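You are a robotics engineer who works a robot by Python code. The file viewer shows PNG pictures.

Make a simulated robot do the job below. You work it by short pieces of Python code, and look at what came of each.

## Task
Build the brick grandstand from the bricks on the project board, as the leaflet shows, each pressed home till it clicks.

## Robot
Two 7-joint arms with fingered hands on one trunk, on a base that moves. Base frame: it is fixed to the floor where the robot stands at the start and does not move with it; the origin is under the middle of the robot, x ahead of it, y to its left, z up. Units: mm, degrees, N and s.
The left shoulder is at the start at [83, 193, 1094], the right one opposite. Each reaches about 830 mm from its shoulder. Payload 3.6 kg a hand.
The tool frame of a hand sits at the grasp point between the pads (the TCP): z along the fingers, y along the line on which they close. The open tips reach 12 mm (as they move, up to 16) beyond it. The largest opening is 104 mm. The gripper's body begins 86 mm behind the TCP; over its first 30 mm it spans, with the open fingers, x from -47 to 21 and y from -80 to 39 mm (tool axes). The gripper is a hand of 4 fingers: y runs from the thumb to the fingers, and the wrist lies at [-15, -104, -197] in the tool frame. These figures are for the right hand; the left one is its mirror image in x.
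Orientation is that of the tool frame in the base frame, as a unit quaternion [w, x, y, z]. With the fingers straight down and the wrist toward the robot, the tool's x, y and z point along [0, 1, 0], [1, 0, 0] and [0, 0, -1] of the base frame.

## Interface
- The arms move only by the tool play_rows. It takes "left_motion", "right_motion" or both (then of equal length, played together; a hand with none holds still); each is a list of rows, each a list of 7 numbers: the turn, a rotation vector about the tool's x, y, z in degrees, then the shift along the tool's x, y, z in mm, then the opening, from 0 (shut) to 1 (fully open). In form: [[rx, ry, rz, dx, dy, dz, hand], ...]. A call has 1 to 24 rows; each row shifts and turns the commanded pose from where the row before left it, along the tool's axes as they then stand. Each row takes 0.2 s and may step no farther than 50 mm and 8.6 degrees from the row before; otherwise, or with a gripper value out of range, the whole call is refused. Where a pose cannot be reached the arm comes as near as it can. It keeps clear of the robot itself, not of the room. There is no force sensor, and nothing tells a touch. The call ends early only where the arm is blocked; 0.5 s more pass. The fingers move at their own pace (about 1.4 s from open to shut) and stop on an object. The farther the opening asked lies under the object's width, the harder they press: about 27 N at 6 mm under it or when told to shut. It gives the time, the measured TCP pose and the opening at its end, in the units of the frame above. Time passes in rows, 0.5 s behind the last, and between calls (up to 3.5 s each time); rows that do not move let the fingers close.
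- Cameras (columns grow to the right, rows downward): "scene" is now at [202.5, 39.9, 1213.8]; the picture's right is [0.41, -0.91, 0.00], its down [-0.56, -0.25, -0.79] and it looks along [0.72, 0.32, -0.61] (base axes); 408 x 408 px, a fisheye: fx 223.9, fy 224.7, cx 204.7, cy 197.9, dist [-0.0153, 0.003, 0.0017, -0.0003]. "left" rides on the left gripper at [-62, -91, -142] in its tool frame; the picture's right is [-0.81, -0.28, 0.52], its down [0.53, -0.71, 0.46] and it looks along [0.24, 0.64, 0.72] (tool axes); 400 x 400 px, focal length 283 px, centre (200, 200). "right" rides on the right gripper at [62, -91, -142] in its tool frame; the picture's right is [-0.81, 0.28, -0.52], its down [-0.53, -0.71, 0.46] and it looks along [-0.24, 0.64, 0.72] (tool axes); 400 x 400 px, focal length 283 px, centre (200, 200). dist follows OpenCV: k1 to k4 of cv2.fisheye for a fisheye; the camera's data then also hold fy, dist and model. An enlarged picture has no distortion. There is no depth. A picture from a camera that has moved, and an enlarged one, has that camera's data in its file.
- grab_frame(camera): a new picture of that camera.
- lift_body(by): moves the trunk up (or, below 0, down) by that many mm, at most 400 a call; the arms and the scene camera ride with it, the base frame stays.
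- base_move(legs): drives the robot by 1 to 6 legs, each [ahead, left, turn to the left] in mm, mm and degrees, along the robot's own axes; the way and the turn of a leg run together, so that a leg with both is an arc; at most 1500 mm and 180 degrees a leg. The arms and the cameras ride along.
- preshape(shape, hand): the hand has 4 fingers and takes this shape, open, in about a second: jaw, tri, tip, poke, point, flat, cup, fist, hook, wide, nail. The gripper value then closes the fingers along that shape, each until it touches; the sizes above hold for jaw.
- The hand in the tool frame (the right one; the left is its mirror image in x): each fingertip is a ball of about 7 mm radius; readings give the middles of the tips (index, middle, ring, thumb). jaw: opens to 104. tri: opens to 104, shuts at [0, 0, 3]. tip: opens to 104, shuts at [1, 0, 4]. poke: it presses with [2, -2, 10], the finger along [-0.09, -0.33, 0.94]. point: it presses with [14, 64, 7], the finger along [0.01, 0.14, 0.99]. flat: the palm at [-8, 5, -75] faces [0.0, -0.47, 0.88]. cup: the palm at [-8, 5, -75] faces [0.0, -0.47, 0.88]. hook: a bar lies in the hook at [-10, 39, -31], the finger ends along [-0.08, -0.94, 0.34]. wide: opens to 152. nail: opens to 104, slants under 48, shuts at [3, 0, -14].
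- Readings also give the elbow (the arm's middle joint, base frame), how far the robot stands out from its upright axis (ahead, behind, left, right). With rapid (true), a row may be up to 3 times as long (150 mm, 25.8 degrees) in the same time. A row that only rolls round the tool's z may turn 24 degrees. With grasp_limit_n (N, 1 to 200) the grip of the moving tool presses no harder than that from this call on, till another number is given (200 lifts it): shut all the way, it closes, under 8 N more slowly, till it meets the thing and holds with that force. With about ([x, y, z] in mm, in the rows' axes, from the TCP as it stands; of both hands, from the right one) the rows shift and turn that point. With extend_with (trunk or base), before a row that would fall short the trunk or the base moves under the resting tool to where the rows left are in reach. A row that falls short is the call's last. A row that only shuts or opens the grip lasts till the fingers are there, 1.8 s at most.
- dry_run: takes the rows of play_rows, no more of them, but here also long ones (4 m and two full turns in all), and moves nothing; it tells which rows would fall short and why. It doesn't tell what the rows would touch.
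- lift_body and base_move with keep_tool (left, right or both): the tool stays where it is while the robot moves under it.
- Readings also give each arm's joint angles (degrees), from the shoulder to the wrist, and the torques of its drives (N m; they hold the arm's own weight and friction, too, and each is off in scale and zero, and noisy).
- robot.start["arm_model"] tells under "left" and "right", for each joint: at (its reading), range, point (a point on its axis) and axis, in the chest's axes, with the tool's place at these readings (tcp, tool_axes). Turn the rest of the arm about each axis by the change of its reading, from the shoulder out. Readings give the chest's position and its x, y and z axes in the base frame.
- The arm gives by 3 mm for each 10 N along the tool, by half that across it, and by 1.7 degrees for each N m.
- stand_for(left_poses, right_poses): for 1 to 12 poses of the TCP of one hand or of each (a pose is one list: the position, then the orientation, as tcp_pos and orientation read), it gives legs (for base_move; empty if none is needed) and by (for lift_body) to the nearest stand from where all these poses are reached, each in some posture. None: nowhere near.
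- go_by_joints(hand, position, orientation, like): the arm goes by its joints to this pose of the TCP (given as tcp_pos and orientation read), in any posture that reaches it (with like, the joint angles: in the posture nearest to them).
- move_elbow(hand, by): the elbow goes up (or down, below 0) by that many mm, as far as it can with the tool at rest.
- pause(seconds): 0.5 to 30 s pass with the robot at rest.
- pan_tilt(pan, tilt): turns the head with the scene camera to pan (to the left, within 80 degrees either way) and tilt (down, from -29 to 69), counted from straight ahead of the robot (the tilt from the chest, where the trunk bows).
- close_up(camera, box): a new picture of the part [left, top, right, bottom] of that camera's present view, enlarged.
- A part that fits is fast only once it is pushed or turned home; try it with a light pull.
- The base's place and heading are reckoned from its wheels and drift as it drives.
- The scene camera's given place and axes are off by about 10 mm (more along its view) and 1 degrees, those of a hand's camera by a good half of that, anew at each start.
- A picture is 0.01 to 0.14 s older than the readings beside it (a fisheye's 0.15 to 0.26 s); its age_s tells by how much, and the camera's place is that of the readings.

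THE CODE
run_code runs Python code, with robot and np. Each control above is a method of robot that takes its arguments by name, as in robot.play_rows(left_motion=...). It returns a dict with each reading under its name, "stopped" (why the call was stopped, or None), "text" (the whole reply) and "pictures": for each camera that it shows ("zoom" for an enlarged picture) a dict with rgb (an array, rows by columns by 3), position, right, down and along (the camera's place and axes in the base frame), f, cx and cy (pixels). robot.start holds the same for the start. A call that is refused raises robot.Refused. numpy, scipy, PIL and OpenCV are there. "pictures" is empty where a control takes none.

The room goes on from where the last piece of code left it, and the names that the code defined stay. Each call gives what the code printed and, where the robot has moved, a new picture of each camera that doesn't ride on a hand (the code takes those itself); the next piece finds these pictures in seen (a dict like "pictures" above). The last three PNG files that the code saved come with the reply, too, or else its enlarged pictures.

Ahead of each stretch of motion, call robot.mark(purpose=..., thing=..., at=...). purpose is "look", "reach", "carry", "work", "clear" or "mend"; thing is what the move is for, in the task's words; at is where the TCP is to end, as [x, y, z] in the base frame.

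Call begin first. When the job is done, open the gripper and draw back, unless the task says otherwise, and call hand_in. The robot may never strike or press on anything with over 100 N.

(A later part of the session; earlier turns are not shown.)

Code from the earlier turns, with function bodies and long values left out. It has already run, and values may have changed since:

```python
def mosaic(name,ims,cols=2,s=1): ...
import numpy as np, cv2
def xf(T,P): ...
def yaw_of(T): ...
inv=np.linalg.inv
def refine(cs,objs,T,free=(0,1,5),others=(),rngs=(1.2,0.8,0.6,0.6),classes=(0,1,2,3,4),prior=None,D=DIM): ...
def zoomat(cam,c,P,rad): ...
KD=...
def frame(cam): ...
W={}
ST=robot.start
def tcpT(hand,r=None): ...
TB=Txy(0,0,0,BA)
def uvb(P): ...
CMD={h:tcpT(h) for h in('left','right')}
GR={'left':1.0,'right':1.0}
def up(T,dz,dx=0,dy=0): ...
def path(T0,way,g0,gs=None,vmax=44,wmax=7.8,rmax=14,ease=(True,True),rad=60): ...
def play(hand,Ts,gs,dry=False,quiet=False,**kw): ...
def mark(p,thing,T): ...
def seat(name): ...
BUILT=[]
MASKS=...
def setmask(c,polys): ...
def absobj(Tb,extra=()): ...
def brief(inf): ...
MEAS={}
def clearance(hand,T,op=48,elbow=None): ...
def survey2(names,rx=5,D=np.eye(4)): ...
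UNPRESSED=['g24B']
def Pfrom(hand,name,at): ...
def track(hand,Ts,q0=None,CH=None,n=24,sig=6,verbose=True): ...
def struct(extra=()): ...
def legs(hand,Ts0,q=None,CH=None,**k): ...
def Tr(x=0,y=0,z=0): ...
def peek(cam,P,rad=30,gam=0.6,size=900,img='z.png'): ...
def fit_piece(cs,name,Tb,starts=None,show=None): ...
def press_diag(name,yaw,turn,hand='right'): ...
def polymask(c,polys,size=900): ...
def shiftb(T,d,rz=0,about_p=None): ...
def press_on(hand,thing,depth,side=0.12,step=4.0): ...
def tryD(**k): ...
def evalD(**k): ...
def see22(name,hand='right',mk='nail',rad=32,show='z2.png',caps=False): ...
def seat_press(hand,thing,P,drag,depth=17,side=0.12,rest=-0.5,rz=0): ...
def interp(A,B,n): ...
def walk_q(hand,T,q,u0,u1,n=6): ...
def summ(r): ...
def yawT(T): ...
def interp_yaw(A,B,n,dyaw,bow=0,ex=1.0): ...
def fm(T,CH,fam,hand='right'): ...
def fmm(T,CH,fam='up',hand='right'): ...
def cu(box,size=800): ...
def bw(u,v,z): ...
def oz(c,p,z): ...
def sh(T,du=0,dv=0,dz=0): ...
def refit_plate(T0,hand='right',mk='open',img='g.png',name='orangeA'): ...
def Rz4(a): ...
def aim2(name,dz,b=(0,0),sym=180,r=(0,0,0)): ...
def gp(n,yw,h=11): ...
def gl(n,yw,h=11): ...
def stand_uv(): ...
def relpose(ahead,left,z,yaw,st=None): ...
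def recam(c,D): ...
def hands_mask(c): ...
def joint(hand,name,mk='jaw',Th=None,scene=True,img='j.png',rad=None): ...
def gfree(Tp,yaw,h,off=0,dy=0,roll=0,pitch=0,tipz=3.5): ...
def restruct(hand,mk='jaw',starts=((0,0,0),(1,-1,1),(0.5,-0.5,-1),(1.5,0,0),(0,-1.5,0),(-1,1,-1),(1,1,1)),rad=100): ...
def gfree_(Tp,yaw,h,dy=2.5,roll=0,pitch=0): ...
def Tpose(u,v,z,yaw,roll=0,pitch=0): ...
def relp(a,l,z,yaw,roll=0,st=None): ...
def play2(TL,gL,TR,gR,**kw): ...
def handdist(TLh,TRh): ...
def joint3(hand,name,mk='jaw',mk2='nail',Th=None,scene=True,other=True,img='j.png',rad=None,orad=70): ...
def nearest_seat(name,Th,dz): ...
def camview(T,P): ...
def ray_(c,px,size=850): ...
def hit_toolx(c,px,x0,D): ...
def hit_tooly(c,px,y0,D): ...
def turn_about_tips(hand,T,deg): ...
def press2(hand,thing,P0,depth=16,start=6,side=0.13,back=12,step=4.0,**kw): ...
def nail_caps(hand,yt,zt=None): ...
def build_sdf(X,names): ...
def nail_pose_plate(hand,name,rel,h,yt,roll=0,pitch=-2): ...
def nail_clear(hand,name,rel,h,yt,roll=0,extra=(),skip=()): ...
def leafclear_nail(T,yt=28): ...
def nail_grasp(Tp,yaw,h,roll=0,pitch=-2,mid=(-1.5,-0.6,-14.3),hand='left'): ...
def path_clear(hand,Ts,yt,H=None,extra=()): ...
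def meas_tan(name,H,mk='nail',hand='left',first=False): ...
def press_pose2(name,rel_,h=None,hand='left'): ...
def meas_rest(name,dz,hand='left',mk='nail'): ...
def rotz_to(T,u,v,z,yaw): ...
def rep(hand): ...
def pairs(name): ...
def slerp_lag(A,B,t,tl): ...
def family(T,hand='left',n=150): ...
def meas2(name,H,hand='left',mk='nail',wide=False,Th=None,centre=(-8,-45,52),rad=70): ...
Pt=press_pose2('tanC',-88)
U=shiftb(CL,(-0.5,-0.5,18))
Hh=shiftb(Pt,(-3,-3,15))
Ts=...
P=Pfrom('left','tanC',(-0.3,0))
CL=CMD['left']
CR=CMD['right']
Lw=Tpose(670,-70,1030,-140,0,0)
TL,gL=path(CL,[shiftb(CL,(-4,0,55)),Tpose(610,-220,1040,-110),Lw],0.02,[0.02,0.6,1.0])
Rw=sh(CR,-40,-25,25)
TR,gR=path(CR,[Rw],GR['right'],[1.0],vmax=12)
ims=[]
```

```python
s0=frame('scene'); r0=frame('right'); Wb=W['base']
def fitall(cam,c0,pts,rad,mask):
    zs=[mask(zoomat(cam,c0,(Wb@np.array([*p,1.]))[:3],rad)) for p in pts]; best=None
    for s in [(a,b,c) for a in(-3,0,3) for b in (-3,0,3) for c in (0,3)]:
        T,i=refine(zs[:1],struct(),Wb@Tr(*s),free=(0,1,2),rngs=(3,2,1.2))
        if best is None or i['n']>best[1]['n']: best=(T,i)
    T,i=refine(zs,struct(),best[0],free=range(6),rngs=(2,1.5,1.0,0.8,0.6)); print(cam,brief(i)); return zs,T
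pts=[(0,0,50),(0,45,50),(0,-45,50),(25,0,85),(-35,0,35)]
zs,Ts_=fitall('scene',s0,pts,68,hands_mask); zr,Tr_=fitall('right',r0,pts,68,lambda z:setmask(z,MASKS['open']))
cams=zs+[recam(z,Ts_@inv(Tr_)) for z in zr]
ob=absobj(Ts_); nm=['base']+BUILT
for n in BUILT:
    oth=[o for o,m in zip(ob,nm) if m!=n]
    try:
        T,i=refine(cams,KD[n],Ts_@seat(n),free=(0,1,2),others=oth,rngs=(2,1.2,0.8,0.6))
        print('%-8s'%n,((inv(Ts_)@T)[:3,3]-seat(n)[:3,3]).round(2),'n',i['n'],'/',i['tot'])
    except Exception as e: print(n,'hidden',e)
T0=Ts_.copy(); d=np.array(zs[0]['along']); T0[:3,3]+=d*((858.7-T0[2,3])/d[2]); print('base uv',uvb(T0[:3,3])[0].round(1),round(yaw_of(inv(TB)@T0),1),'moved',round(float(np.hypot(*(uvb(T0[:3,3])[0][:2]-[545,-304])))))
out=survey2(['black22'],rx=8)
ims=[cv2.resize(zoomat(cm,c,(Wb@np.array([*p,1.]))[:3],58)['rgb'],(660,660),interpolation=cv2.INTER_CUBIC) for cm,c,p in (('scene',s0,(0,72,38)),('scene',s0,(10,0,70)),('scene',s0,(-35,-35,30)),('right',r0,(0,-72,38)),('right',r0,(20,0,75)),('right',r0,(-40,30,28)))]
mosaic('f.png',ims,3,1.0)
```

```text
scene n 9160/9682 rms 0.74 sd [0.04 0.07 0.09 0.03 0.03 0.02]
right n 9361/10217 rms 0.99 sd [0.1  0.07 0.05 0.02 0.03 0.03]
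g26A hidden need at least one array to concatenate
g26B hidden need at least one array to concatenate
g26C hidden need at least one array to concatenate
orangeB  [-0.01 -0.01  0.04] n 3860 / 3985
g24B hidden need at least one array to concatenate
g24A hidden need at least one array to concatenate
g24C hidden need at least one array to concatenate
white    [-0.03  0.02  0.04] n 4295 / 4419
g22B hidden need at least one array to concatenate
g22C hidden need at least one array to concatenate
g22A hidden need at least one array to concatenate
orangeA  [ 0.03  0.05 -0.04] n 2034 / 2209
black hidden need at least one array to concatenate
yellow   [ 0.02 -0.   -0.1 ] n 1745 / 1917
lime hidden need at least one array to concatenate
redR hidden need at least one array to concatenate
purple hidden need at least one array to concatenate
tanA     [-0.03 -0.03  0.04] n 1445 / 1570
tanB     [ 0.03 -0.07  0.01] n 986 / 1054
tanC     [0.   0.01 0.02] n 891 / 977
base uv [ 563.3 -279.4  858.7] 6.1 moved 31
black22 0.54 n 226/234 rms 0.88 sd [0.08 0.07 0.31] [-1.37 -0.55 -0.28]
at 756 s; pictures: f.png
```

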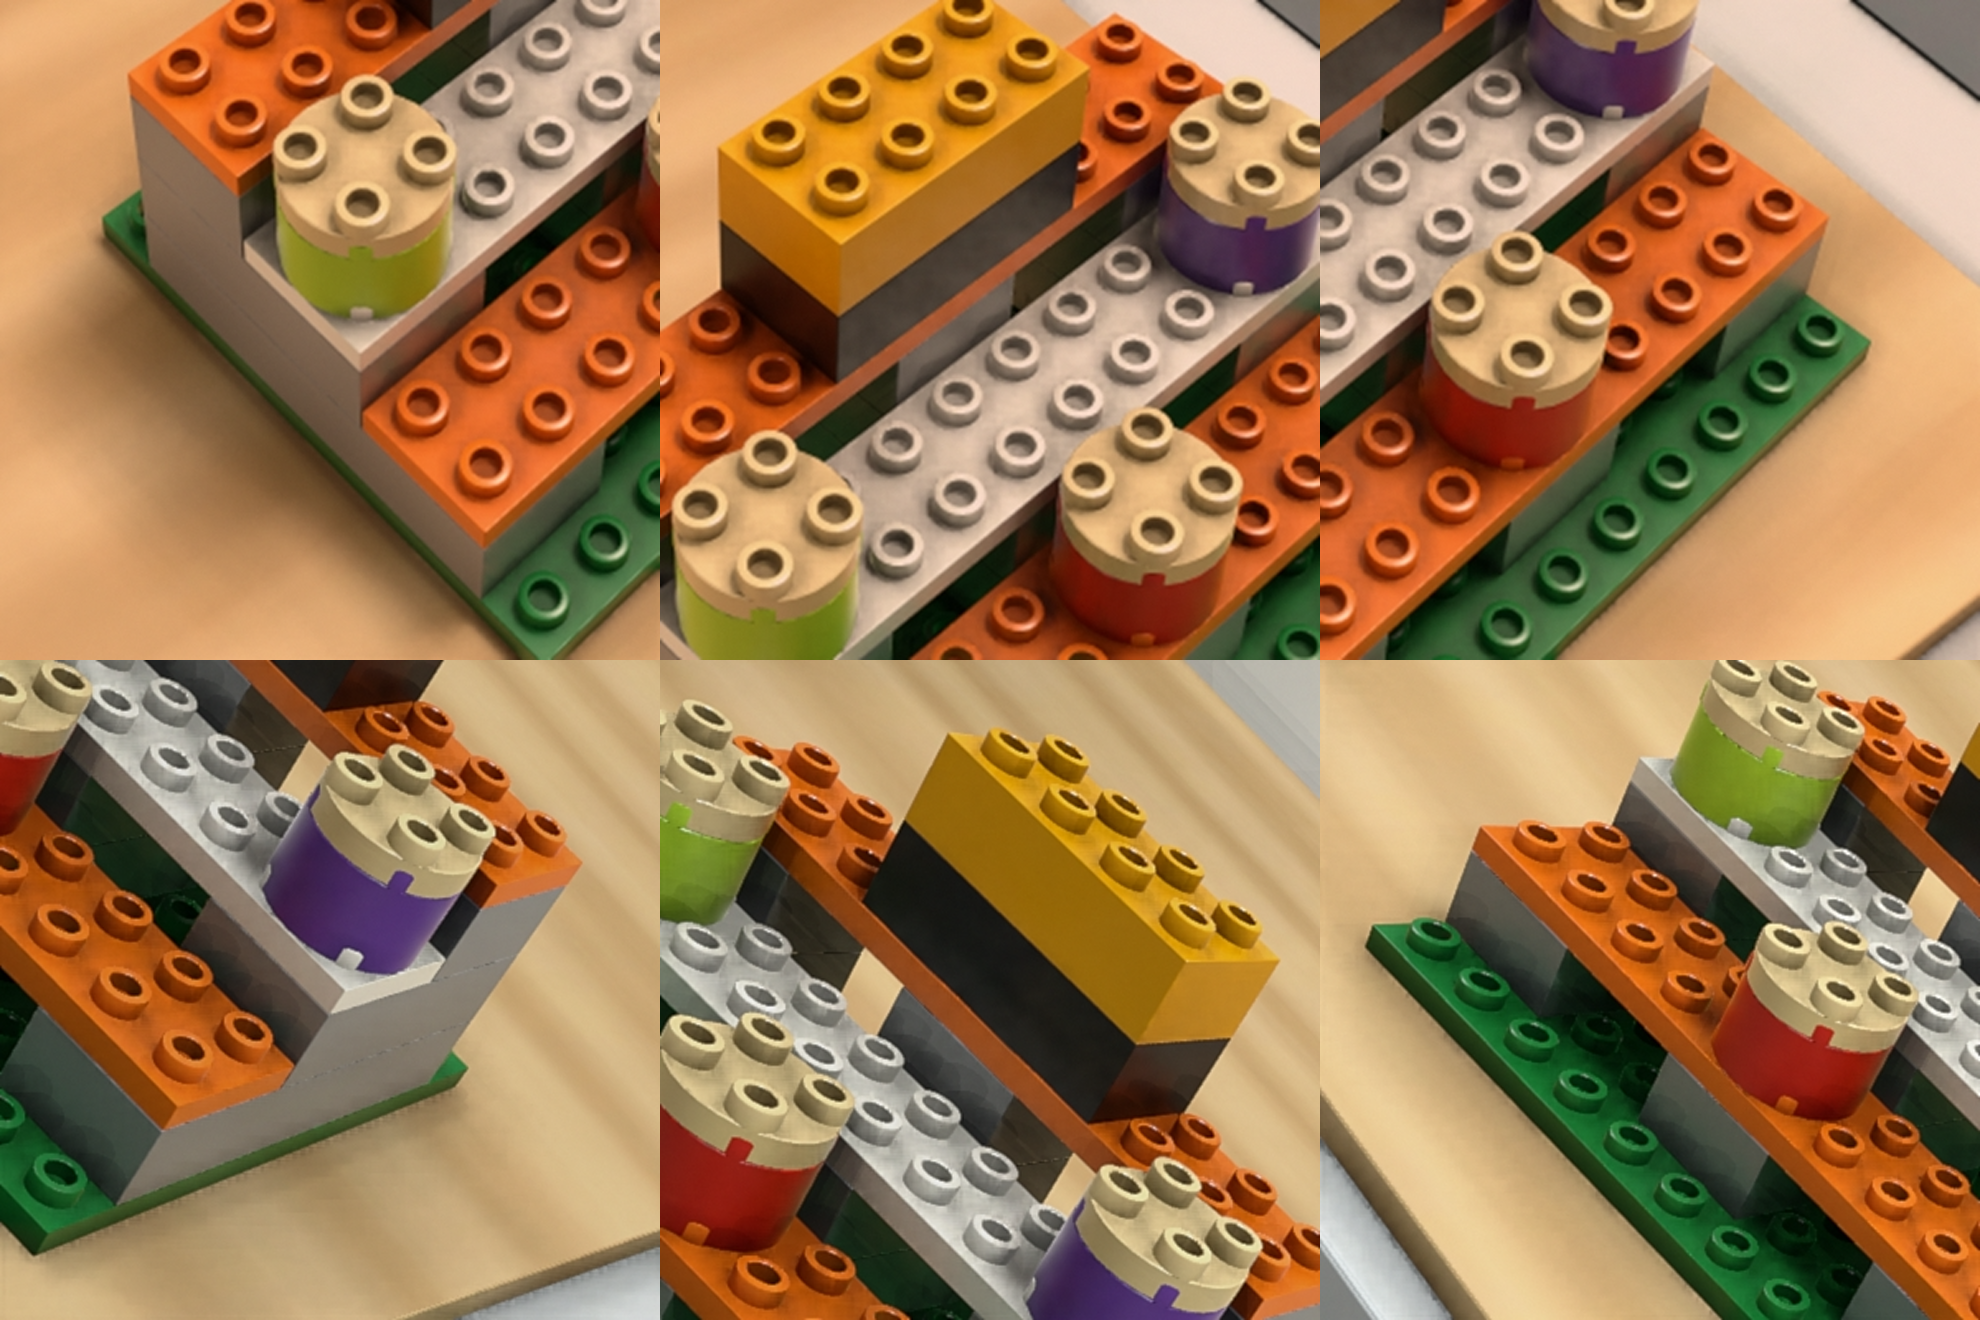

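Request:
hand_in()

```text
Handed in.
```

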